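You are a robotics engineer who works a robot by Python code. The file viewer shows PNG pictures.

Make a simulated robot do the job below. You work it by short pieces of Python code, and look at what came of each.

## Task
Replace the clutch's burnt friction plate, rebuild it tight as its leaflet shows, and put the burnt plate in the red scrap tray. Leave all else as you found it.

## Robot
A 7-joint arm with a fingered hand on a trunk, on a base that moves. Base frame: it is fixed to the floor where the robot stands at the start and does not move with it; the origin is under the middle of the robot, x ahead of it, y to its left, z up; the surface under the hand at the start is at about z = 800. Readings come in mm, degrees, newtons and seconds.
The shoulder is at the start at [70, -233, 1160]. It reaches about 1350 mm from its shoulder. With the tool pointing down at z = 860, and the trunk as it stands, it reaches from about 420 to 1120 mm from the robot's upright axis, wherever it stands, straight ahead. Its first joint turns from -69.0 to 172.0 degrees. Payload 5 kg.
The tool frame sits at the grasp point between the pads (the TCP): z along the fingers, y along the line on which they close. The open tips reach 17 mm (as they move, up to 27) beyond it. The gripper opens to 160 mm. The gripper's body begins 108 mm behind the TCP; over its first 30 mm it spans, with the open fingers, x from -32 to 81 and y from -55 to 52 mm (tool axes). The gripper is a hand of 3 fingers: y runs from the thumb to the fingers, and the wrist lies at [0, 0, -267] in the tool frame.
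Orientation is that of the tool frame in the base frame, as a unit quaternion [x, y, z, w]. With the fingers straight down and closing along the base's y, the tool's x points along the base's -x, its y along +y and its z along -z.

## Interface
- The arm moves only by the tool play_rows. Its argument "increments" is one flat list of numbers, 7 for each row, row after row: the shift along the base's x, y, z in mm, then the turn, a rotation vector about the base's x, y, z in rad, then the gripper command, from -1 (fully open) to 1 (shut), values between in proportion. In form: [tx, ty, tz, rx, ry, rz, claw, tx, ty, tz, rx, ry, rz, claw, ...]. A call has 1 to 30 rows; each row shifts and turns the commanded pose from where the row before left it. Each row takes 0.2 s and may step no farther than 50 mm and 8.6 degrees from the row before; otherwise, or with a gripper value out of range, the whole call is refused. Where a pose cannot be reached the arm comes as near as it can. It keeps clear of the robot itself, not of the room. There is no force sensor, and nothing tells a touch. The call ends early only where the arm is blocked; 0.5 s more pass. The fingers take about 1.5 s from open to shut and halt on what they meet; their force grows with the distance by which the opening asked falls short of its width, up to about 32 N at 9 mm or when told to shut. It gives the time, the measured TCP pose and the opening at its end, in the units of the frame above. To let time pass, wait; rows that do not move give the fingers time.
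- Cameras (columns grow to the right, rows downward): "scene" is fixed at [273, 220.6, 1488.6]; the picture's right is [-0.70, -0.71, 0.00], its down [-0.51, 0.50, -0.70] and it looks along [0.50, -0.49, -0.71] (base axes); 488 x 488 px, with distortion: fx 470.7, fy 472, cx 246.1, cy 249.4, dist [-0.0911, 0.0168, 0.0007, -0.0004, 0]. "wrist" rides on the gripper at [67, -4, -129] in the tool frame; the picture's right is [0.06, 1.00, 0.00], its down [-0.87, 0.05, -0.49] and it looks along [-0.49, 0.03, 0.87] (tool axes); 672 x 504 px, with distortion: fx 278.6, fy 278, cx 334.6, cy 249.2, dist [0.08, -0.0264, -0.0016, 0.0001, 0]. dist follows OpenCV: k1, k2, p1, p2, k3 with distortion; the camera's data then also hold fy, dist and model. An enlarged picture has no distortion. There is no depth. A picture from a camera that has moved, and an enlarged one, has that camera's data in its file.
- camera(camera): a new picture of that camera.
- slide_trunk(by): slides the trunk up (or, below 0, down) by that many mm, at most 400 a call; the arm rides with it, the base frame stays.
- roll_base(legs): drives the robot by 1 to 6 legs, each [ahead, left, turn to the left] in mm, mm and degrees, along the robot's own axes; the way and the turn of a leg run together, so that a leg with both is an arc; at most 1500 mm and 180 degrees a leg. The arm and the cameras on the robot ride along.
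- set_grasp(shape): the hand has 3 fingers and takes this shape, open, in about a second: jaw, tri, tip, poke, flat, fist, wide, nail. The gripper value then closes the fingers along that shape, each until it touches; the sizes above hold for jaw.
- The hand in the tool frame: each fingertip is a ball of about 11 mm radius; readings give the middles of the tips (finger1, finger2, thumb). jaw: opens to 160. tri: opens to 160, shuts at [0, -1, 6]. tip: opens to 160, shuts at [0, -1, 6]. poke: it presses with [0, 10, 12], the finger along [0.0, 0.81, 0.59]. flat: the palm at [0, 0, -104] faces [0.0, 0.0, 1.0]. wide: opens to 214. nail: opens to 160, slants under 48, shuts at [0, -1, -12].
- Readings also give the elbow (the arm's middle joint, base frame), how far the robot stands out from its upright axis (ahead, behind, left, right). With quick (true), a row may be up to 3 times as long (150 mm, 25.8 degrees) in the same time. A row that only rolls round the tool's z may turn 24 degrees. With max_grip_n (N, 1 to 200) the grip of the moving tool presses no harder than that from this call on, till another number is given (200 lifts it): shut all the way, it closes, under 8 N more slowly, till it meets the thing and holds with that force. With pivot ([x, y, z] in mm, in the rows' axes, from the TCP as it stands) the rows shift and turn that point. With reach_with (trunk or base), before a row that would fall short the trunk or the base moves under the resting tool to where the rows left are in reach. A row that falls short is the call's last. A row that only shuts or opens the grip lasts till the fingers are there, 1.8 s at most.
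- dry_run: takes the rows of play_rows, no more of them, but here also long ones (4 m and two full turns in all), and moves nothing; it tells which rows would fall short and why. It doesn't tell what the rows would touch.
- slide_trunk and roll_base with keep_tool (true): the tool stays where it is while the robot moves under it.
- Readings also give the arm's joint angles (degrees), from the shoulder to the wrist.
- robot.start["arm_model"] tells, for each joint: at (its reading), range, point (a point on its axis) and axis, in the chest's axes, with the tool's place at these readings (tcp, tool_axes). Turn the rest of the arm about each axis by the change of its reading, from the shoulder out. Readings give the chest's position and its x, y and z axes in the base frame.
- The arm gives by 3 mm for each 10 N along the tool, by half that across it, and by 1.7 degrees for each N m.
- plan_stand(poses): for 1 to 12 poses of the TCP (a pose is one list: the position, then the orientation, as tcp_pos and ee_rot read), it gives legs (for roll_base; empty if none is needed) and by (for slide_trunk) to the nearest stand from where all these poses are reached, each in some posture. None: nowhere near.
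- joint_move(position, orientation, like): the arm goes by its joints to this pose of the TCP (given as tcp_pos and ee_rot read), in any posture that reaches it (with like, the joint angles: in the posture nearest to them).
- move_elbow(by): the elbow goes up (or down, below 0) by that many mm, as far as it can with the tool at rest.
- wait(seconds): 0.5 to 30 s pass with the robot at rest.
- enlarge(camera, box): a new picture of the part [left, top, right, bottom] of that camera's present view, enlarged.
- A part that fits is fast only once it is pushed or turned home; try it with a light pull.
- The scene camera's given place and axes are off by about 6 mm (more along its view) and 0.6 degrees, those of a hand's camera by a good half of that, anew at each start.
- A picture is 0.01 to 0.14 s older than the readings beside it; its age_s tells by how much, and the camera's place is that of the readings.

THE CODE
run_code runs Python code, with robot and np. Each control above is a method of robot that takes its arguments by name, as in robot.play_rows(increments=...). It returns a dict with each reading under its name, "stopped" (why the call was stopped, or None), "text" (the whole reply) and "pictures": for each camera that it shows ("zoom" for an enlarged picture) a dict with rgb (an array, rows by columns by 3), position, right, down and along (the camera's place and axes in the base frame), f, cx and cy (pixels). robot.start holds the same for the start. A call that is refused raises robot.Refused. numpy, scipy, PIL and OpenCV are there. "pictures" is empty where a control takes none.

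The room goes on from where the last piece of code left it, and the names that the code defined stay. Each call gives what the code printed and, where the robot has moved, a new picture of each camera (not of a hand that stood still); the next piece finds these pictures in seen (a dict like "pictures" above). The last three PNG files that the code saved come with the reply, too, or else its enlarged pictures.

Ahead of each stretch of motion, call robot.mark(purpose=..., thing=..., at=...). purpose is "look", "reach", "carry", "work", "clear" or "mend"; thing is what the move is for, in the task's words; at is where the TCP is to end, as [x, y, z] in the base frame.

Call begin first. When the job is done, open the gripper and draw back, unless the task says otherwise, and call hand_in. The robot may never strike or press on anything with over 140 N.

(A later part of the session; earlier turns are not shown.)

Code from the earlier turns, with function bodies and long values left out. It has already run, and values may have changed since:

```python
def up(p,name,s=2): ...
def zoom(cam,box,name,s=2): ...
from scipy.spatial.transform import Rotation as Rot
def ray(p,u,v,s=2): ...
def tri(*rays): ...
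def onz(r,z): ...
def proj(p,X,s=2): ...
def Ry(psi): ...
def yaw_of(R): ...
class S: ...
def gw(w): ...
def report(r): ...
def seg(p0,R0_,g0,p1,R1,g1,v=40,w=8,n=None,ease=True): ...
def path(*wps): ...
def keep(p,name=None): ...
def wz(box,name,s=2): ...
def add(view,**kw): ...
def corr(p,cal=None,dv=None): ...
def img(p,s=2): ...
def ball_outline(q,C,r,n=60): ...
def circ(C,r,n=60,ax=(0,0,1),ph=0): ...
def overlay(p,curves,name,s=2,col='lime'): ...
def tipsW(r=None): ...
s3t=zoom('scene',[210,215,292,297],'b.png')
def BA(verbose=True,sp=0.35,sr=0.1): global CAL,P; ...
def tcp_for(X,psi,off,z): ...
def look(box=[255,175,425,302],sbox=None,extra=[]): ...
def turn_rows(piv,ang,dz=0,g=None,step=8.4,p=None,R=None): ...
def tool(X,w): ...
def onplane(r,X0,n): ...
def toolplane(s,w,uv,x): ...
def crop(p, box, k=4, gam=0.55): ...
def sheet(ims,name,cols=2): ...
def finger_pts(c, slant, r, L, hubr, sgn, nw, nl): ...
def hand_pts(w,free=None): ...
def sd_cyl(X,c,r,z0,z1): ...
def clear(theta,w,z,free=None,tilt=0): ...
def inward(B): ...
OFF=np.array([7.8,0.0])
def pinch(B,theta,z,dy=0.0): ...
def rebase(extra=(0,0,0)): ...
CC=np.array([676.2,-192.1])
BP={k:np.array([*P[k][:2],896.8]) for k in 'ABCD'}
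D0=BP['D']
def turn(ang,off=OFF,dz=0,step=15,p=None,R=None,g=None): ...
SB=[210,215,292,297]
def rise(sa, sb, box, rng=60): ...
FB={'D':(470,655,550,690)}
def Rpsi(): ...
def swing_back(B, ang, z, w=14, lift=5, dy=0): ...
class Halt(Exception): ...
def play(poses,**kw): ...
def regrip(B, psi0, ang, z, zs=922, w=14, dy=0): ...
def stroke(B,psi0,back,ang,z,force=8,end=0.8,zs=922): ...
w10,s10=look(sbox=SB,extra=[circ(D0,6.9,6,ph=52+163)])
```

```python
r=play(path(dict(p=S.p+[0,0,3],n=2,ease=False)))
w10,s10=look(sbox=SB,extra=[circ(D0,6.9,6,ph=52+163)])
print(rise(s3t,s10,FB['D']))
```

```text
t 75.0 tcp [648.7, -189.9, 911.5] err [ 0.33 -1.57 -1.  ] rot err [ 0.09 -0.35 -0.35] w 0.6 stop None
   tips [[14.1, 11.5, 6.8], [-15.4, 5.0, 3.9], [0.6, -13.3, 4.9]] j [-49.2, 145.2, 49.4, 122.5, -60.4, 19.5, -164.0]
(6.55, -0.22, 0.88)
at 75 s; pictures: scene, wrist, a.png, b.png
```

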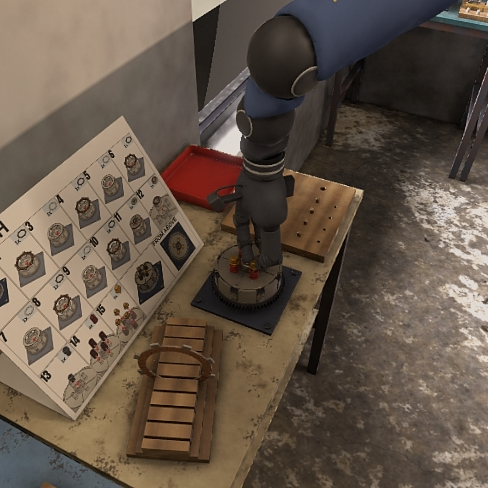

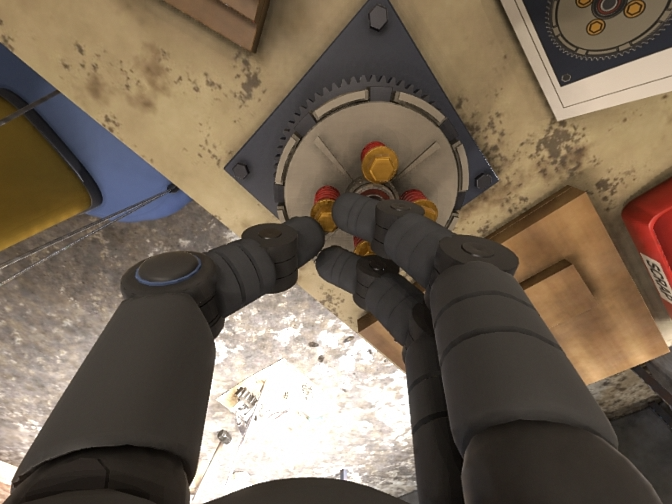

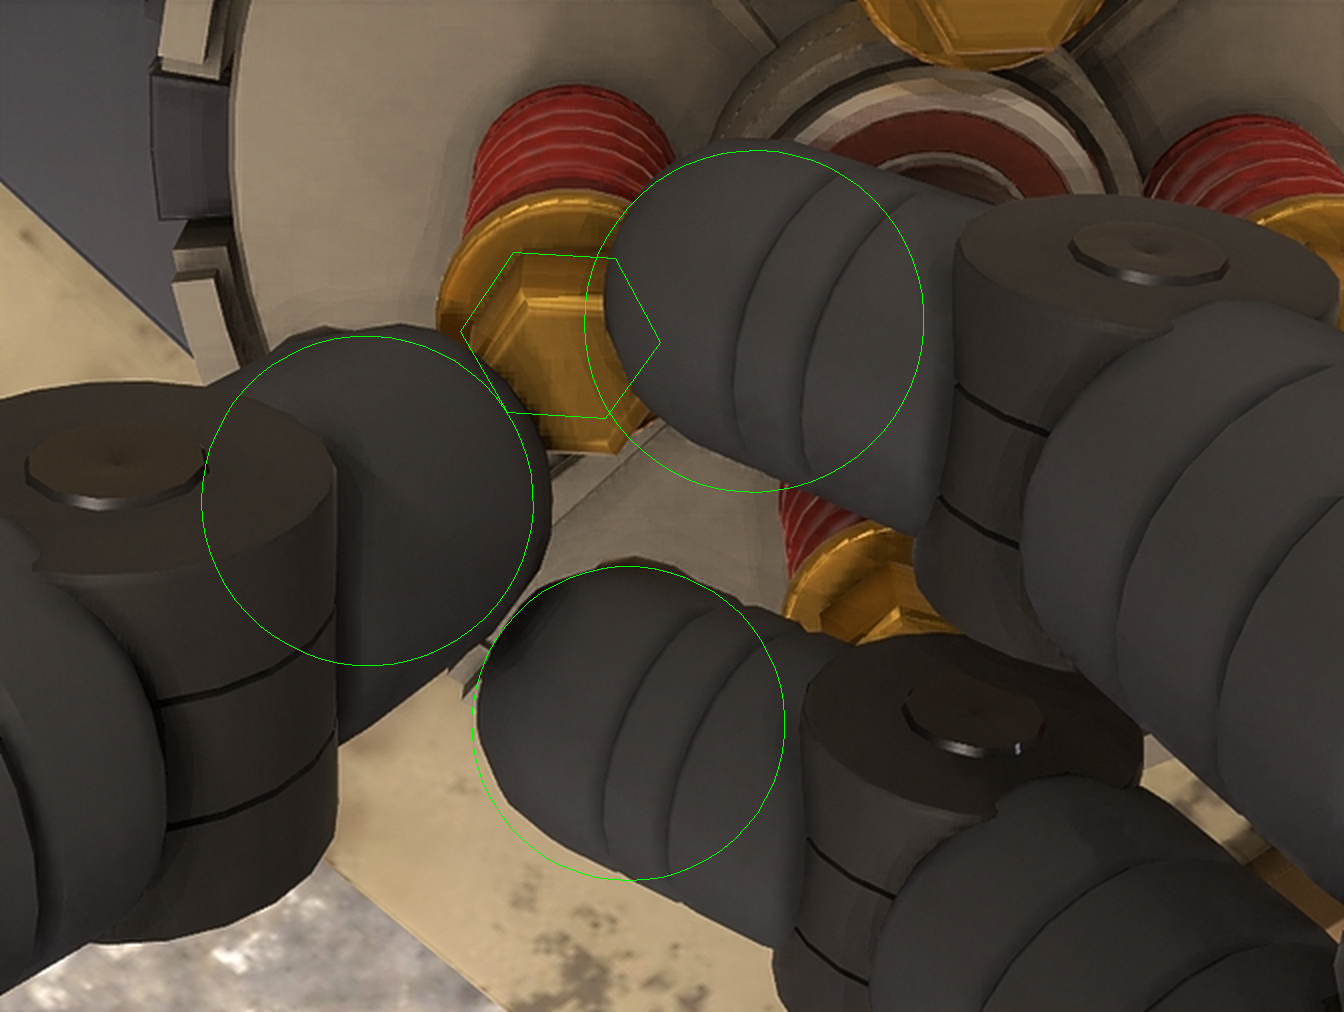

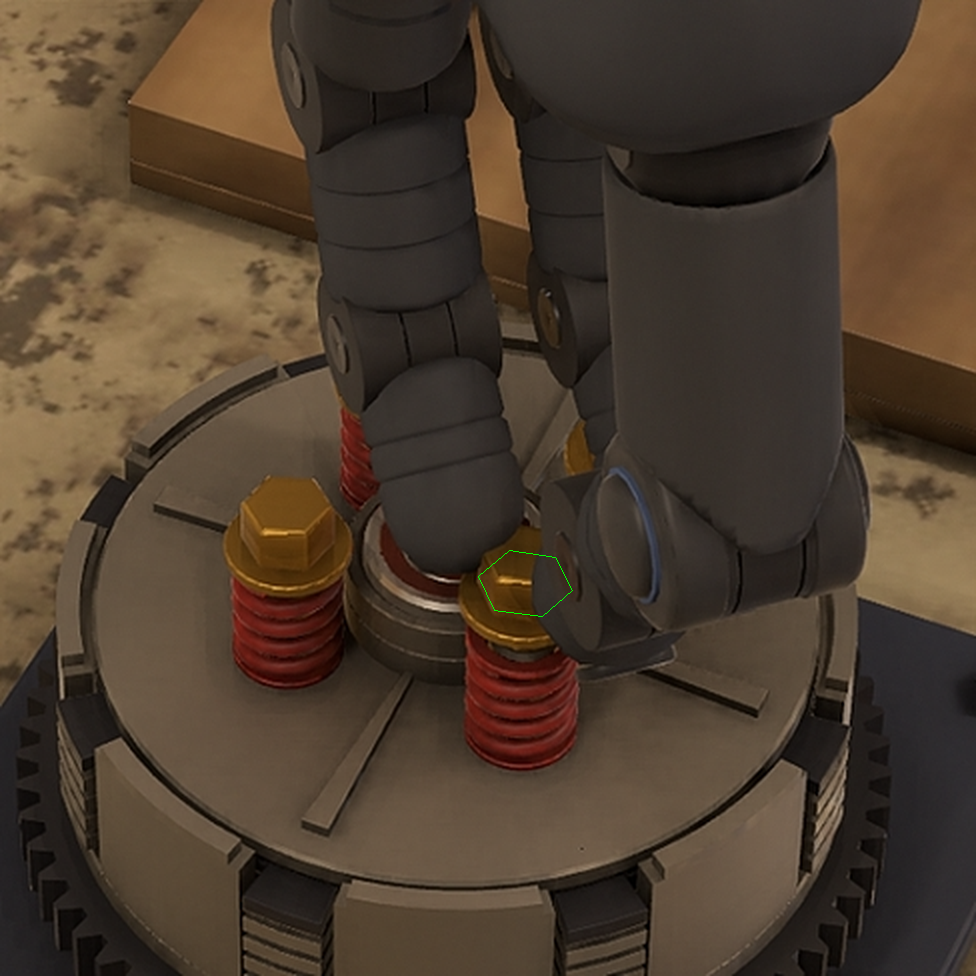

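```python
p0=S.p.copy()
r=play(path(dict(p=p0+[0,0,-2.5],n=1),dict(p=p0+[0,0,-3.5],g=gw(11),n=2),dict(p=[p0[0],p0[1],906.8],n=2),dict(g=1,n=1)),max_grip_n=8)
w10,s10=look(sbox=SB)
print(rise(s3t,s10,FB['D']))
robot.mark(purpose='carry',thing='clutch bolt',at=[654,-373,835])
r=play(path(dict(p=S.p+[0,0,30],n=5)))
w12,s12=look(sbox=SB)
```

```text
t 77.4 tcp [648.0, -189.2, 906.4] err [-0.37 -0.87 -0.4 ] rot err [ 0.03 -0.25 -0.67] w 2.9 stop None
   tips [[14.2, 12.6, 6.7], [-15.3, 8.1, 5.2], [0.0, -13.4, 4.7]] j [-49.4, 145.3, 49.2, 122.6, -60.1, 19.0, -163.7]
(5.58, -0.59, 0.76)
t 78.9 tcp [649.6, -188.0, 936.4] err [ 1.23  0.33 -0.4 ] rot err [ 0.03 -0.25 -0.67] w 1.6 stop None
   tips [[14.2, 12.6, 6.7], [-15.0, 5.0, 3.6], [-0.3, -11.5, 3.6]] j [-47.2, 145.1, 50.2, 122.2, -61.5, 21.8, -164.1]
at 79 s; pictures: scene, wrist, a.png, b.png
```

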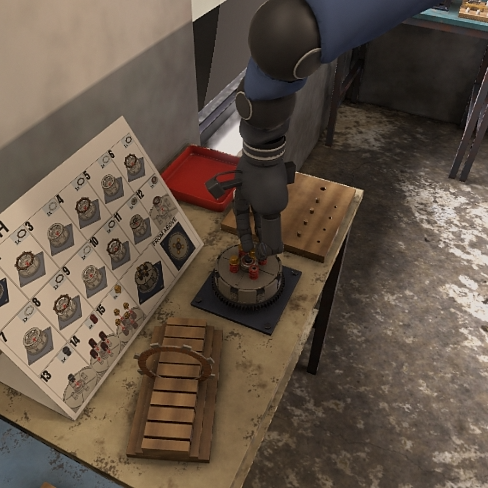

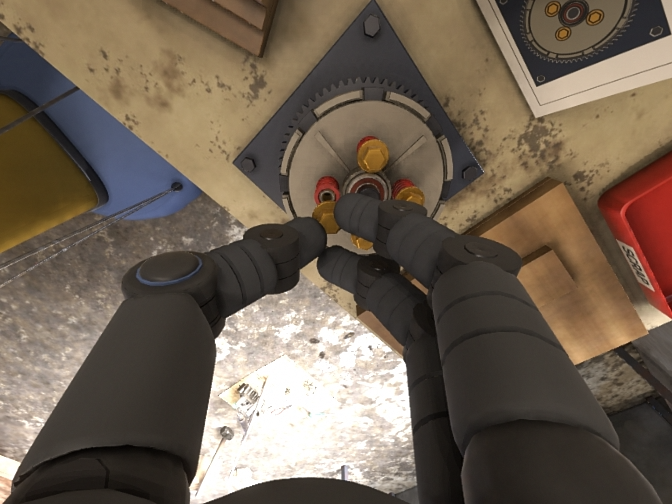

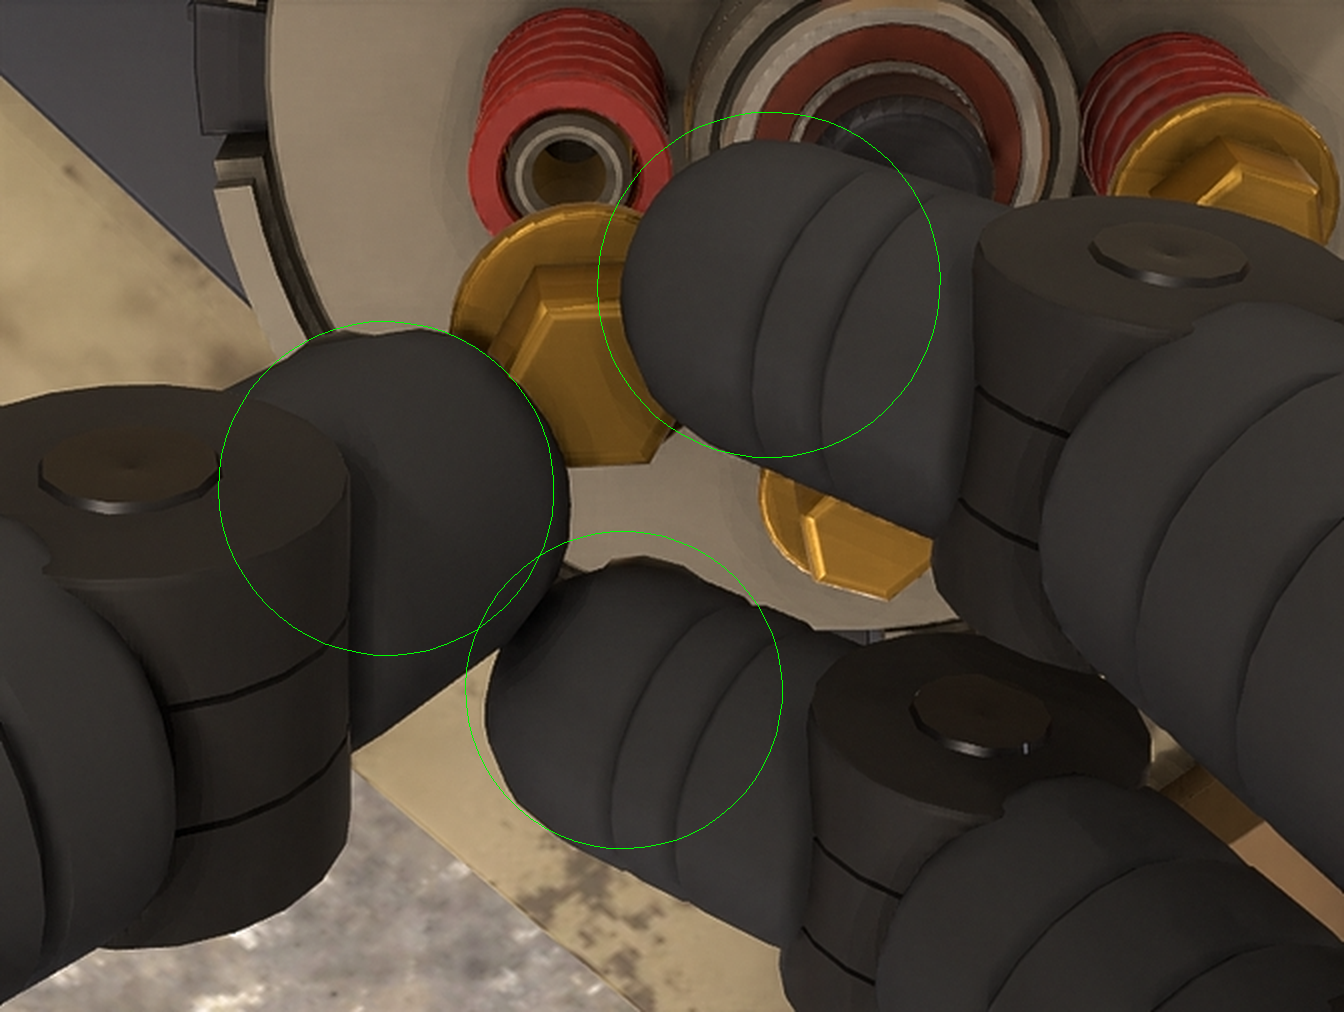

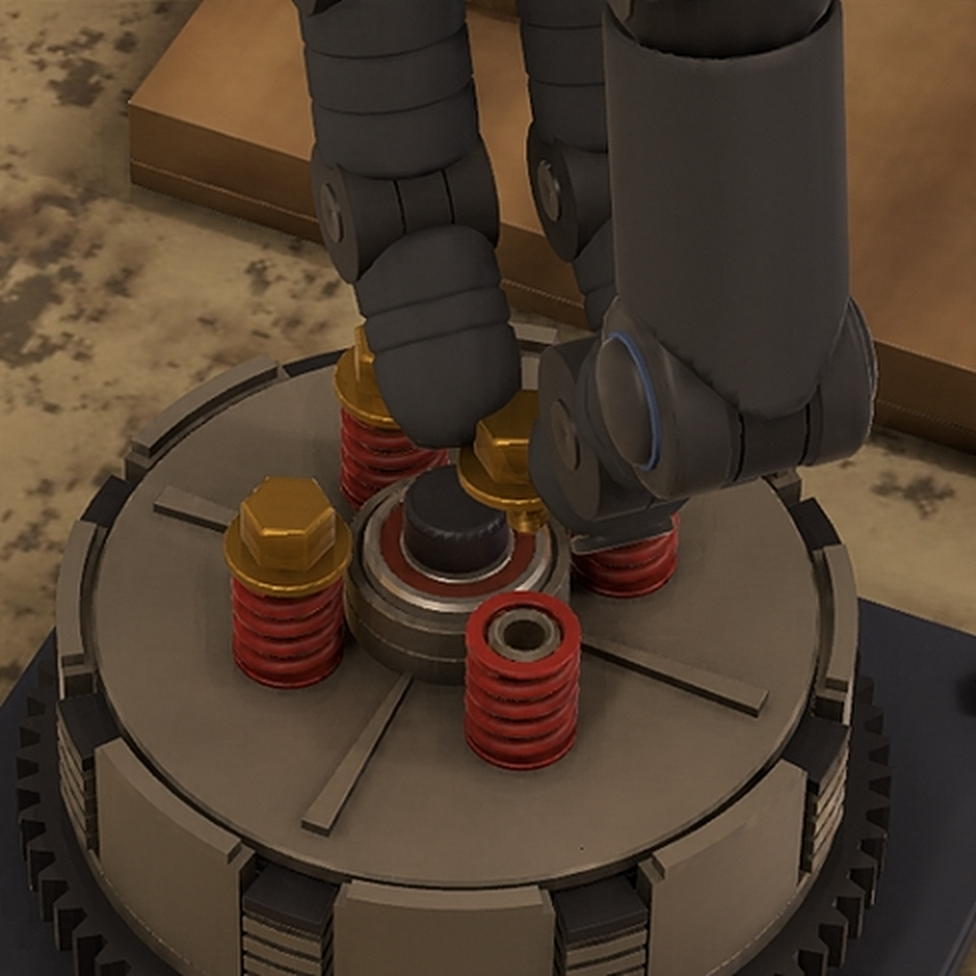

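```python
X,e=tri(ray(corr(s12),521,417),ray(corr(w12),602,385));print(tool(X,w12),e)
def spline(pts,n):
    # smooth path through control points (Bezier), eased
    pts=np.array(pts,float);out=[]
    for i in range(1,n+1):
        t=i/n;t=t*t*(3-2*t);q=pts.copy()
        while len(q)>1: q=q[:-1]*(1-t)+q[1:]*t
        out.append((q[0],t))
    return out
def fly(ctrl_pts,psi0,psi1,g1=None,n=None,gdone=1.0):
    pts=[S.p]+list(ctrl_pts);g0=S.g;g1=g0 if g1 is None else g1
    L=sum(np.linalg.norm(np.array(a)-np.array(b)) for a,b in zip(pts[:-1],pts[1:]))
    if n is None: n=max(4,int(np.ceil(1.5*max(L/45,abs(psi1-psi0)/24))))
    dR=(S.R*Ry(psi0).inv()).as_rotvec();assert np.linalg.norm(dR)<0.08,dR
    return [(q,Rot.from_rotvec(dR*(1-t))*Ry(psi0+(psi1-psi0)*t),g0+(g1-g0)*min(1,t/gdone)) for q,t in spline(pts,n)]
def dry(poses):
    rows=[];p=S.p.copy();R=S.R
    for (q,Q,g) in poses:
        rows+=list(map(float,np.array(q)-p))+list(map(float,(Q*R.inv()).as_rotvec()))+[float(g)];p=np.array(q,float);R=Q
    print(robot.dry_run(increments=rows)['text'])
H={k:np.array([*P[k][:2],817.8]) for k in ('h1','h2','h3','h4')}
pt=tcp_for(H['h1'],-75,OFF,858)
rows=fly([S.p+[0,-60,15],[pt[0],pt[1],930],pt],245.6,-75)
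dry(rows)
r=play(rows,quick=True)
SBH=[280,200,362,282]
w13,s13=look(sbox=SBH,extra=[circ(H['h1'],3.7)])
```

```text
[6.57 2.25 8.24] [0.55, 0.55]
every row is in reach
fingertips at the last pose, as now bent (base frame): [[665.0, -363.0, 851.0], [665.0, -394.0, 853.0], [645.0, -384.0, 853.0]]
t 83.4 tcp [656.8, -379.4, 855.7] err [ 0.42  1.6  -2.3 ] rot err [ 0.48 -0.51 -0.3 ] w 0.7 stop None
   tips [[14.2, 12.6, 6.7], [-15.0, 5.0, 3.6], [-0.4, -11.9, 4.3]] j [-49.5, 127.7, 41.6, 118.8, -65.8, 13.3, 134.7]
at 83 s; pictures: scene, wrist, a.png, b.png
```

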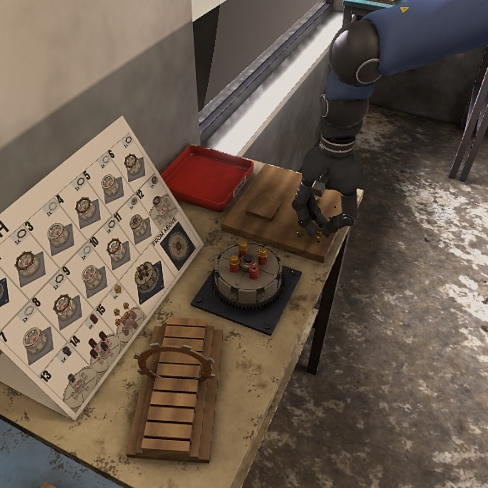

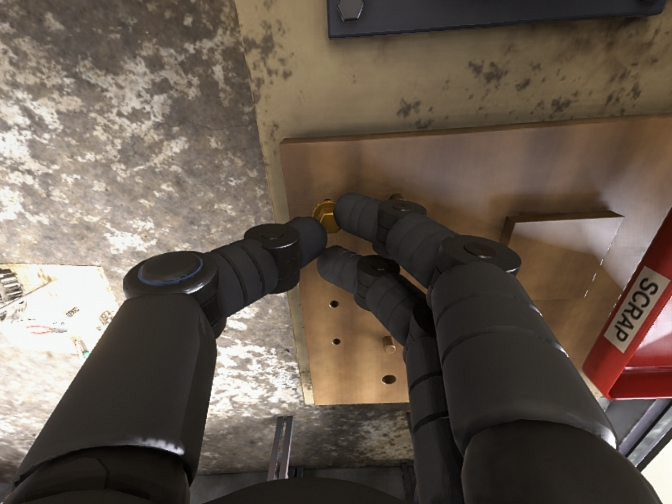

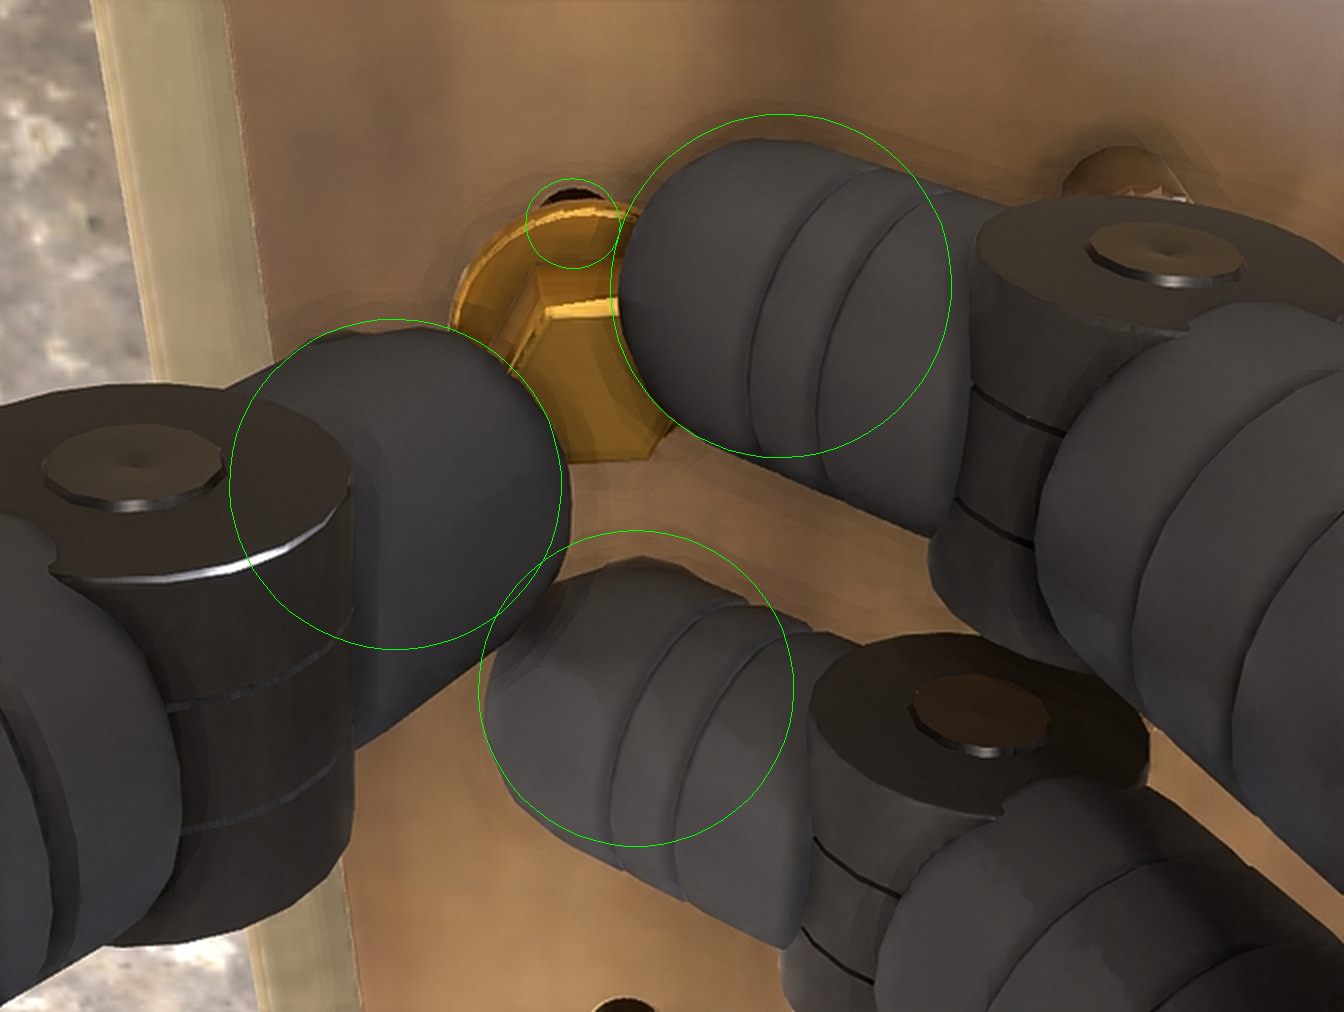

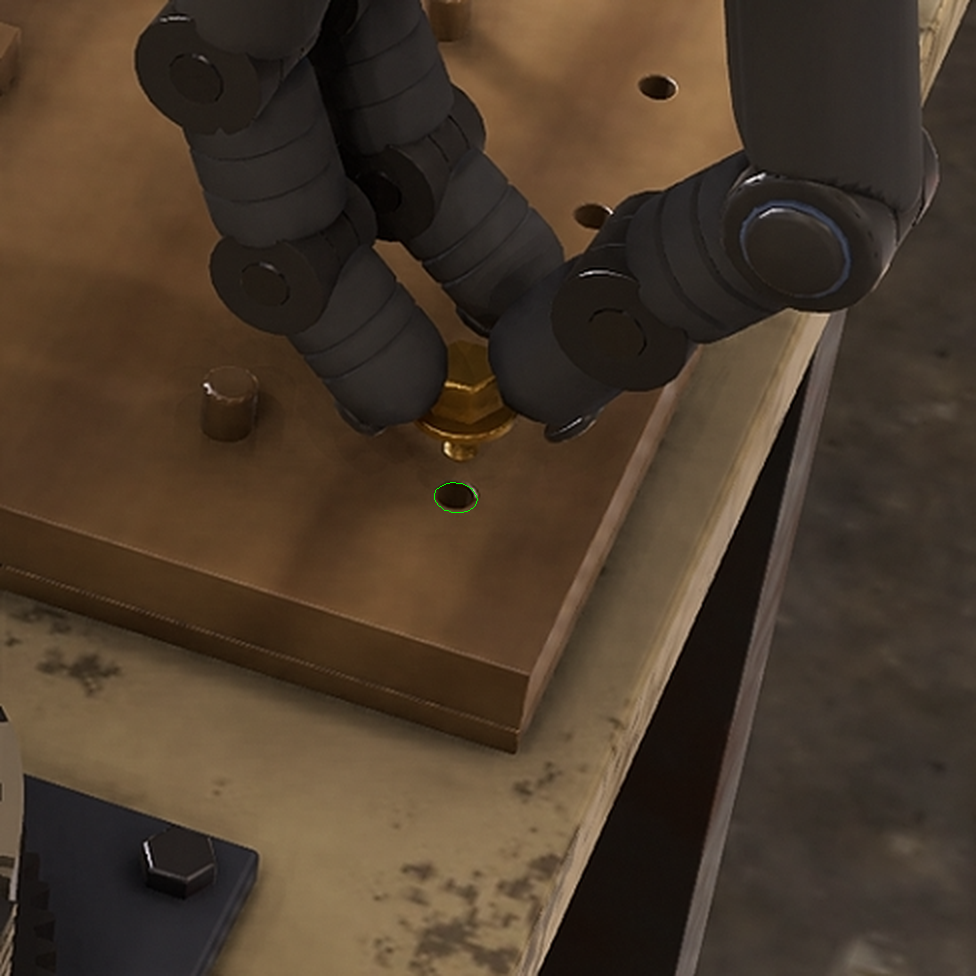

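```python
def bolt_curves(top,ph,ax=(0,0,1),L=12):
    ax=np.array(ax,float);ax/=np.linalg.norm(ax)
    return [circ(top-0.5*ax,6.9,6,ax,ph),circ(top-7.9*ax,6.9,6,ax,ph),circ(top-8*ax,9.4,40,ax),circ(top-9.6*ax,9.4,40,ax),circ(top-(9.6+L)*ax,3,20,ax)]
s13z=zoom('scene',[304,220,334,250],'b.png')
X,e=tri(ray(corr(s13),468,364),ray(corr(w13),603,386));print(X,tool(X,w13),e,X-H['h1'])
ph=yaw_of(S.R)-60.6+30
overlay(w13,bolt_curves(X,ph)+[circ(H['h1'],3.5)],'a.png');overlay(s13z,bolt_curves(X,ph)+[circ(H['h1'],3.5),circ([X[0],X[1],817.8],3)],'b.png')
```

```text
[ 656.56 -373.34  848.02] [5.88 1.22 7.73] [0.35, 0.35] [ 2.2   0.13 30.22]
at 83 s; pictures: a.png, b.png
```

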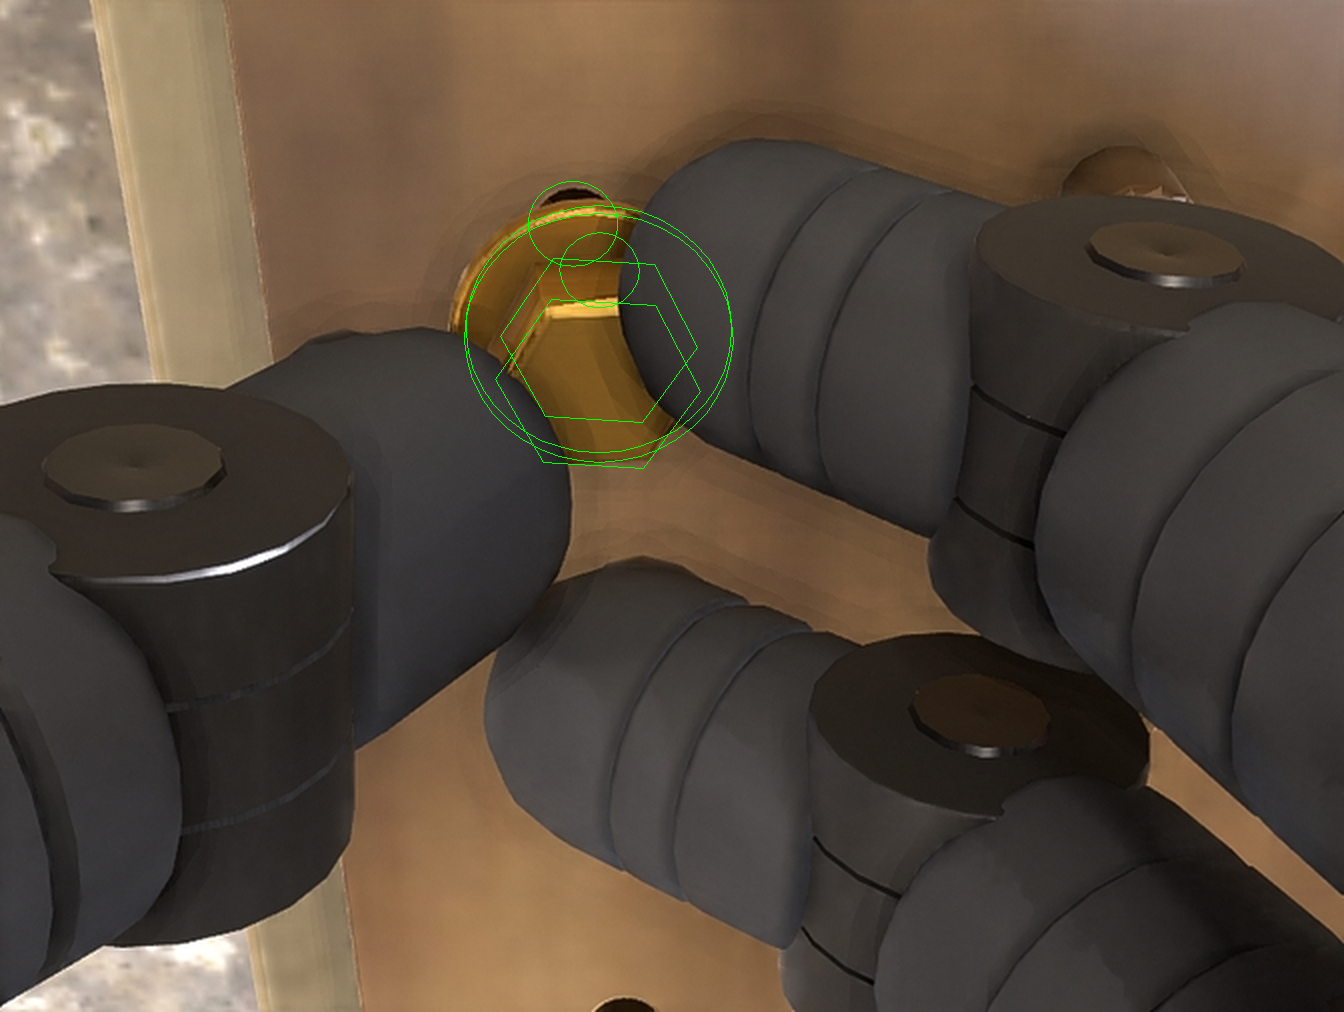

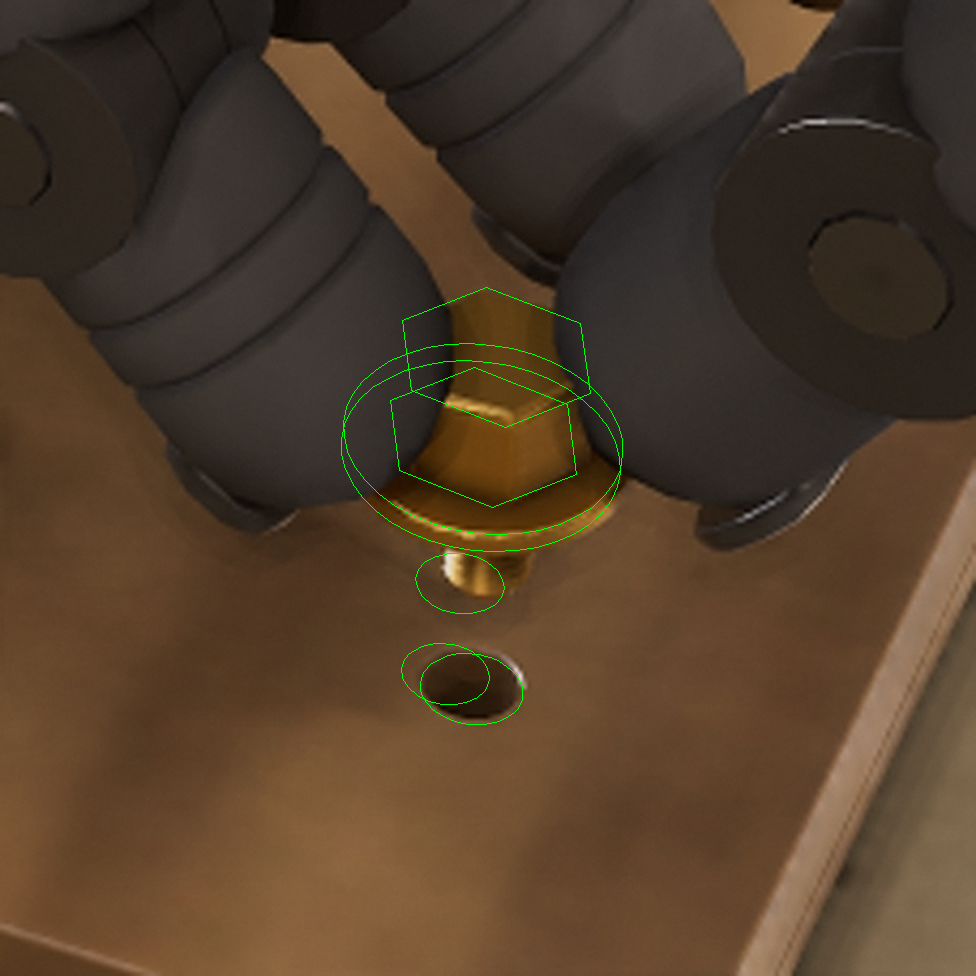

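```python
p0=S.p.copy()
r=play(path(dict(p=p0+[-0.2,0,-12],n=3,ease=False),dict(p=p0+[-1.6,0,-17.5],n=2,ease=False)))
w14,s14=look(sbox=[304,220,334,250])
```

```text
t 84.7 tcp [655.9, -381.4, 839.7] err [ 1.12 -0.4  -0.8 ] rot err [ 0.48 -0.51 -0.21] w 0.7 stop None
   tips [[14.2, 12.6, 6.7], [-15.0, 5.0, 3.6], [-0.4, -11.9, 4.3]] j [-50.7, 127.6, 41.0, 119.0, -64.7, 11.9, 134.8]
at 85 s; pictures: scene, wrist, a.png, b.png
```

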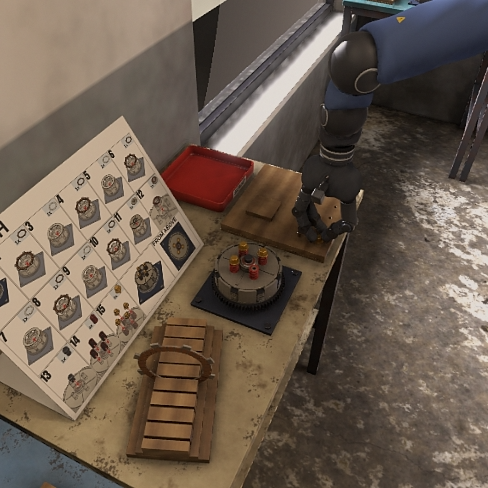

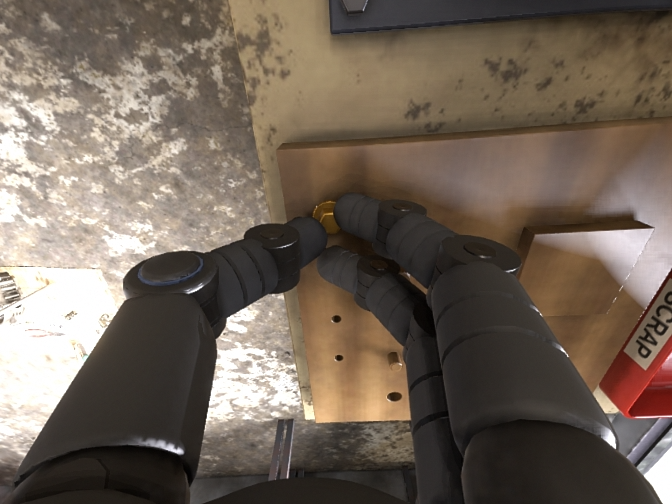

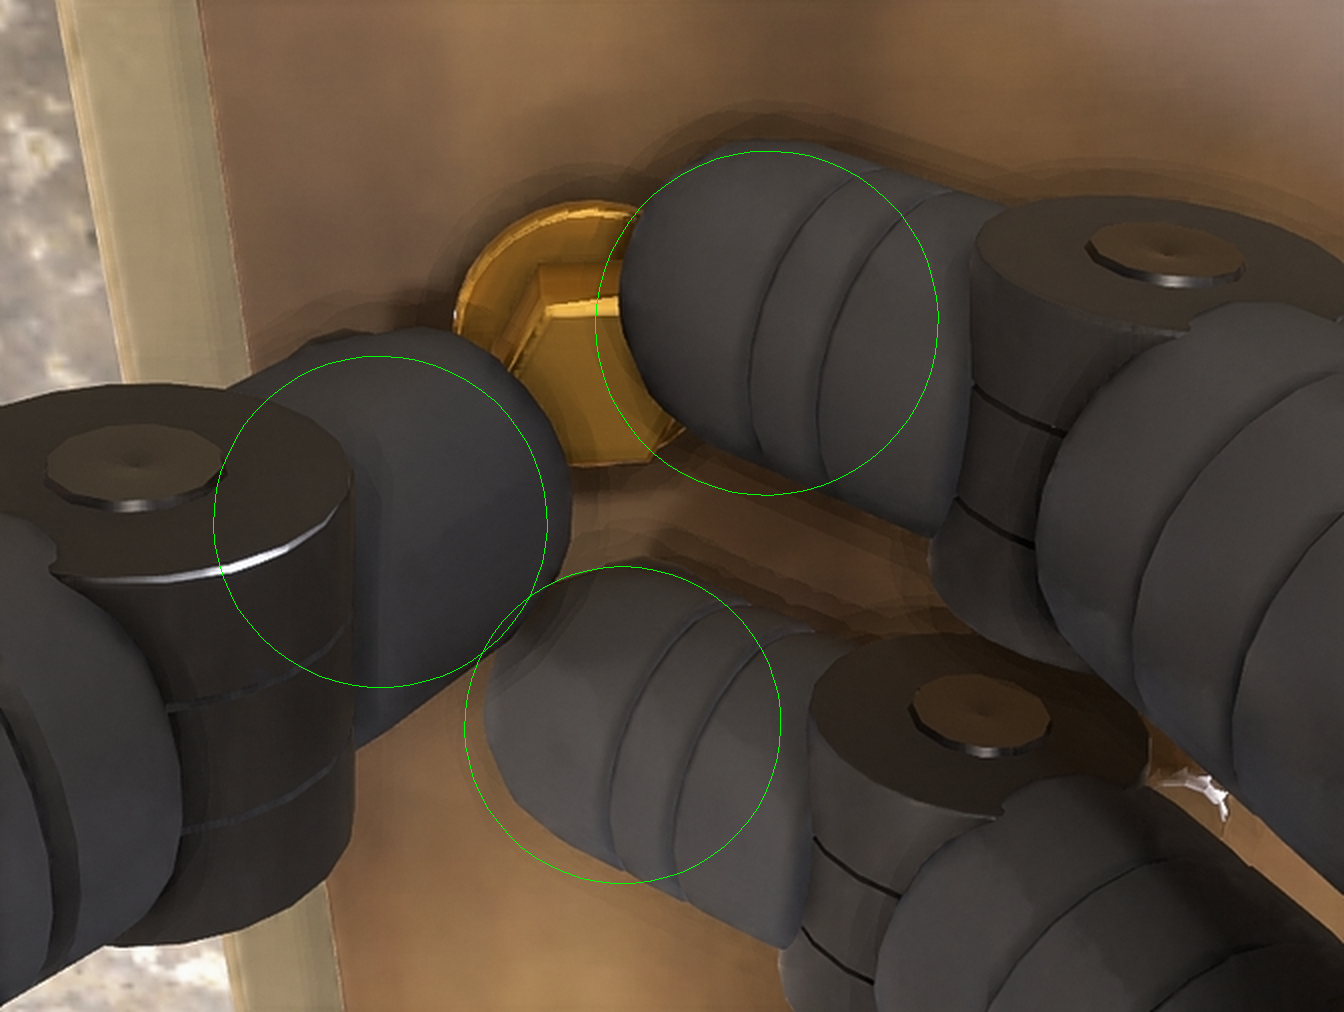

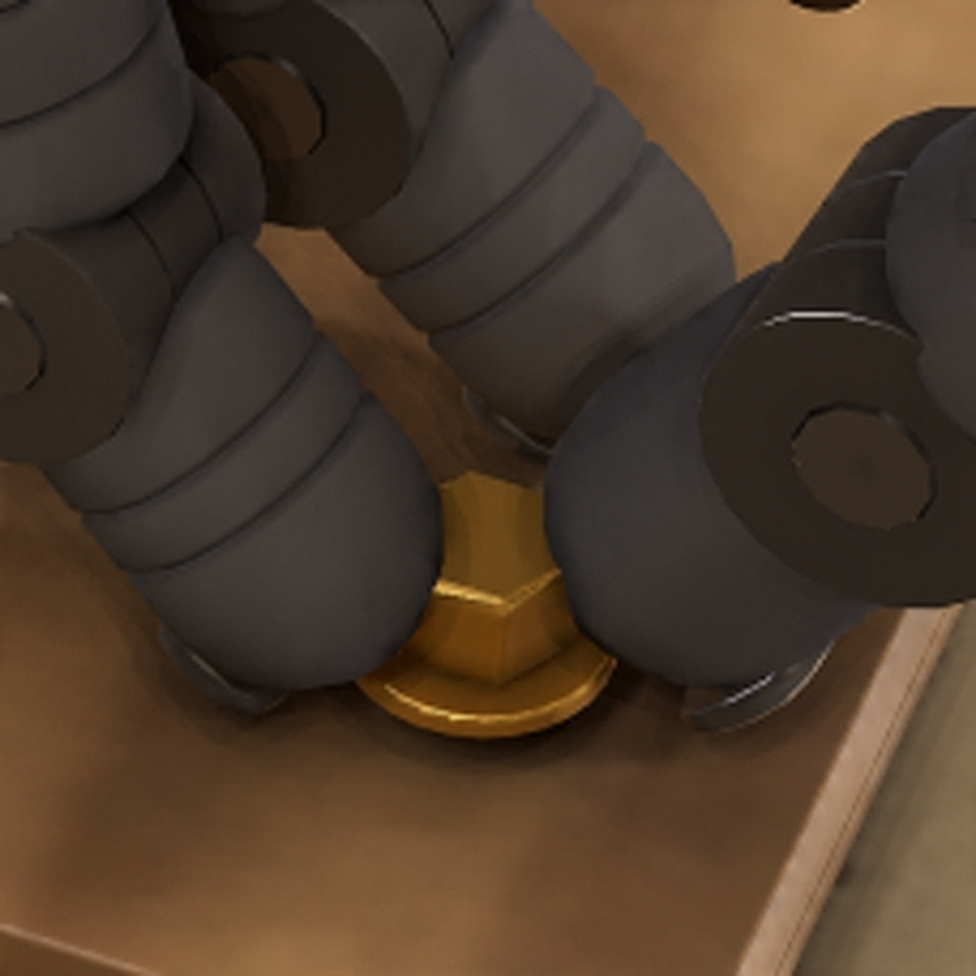

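```python
state={'A':0.,'B':0.,'C':0.1,'D':None}  # rise of bolt, None = bare spring
def wclear(k,psi,w,z,free=None):
    R=Ry(psi);p=tcp_for(BP[k],psi,OFF,z);out={}
    for nm,(pts,nail) in hand_pts(w,free).items():
        for kk,X in ((nm,pts),(nm+'n',nail)):
            X=R.apply(X)+p;d=[sd_cyl(X,CC,7.9,879,888).min()]
            for j,b in BP.items():
                if j==k: continue
                if state[j] is None: d.append(sd_cyl(X,b,8.2,866,891.4).min())
                else:
                    h=state[j];d+= [sd_cyl(X,b,6.8,889+h,896.8+h).min(),sd_cyl(X,b,9.5,887+h,888.8+h).min()]
            out[kk]=round(float(min(d)),1)
    return {a:b for a,b in out.items() if b<1}
print(wclear('A',-67.4,14,905.8),wclear('A',232.6,14,907.3))
robot.mark(purpose='clear',thing='clutch bolt',at=[656,-381,860])
play(path(dict(p=S.p+[0,0,-1.5],n=1),dict(g=gw(14),n=1)))
S.p=S.p+np.array([0.4,-0.3,-0.7])
robot.mark(purpose='reach',thing='clutch bolt',at=list(tcp_for(BP['A'],-67.4,OFF,906)))
pt=tcp_for(BP['A'],-67.4,OFF,922)
r=play(fly([S.p+[0,0,110],pt+[-10,-40,40],pt],-75,-67.4))
w15,s15=look(sbox=SB,extra=[circ(BP['A'],6.9,6,ph=22)])
sb=zoom('scene',[304,220,334,250],'c.png')
```

```text
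{'thn': 0.3} {}
t 86.1 tcp [655.4, -379.7, 838.0] err [ 0.62  1.3  -1.  ] rot err [ 0.48 -0.51 -0.21] w 16.6 stop None
   tips [[15.0, 20.4, 7.0], [-14.7, 16.3, 6.6], [-0.7, -19.7, 4.4]] j [-50.8, 127.7, 41.0, 118.9, -64.6, 11.9, 134.7]
t 88.7 tcp [703.3, -210.6, 922.6] err [-0.56 -0.29  0.6 ] rot err [ 0.32  0.06 -0.33] w 13.2 stop None
   tips [[14.8, 18.2, 6.4], [-15.7, 16.5, 5.6], [0.4, -19.2, 5.0]] j [-51.7, 144.1, 51.4, 114.7, -64.5, 21.7, 141.1]
at 89 s; pictures: scene, wrist, a.png, b.png, c.png
```

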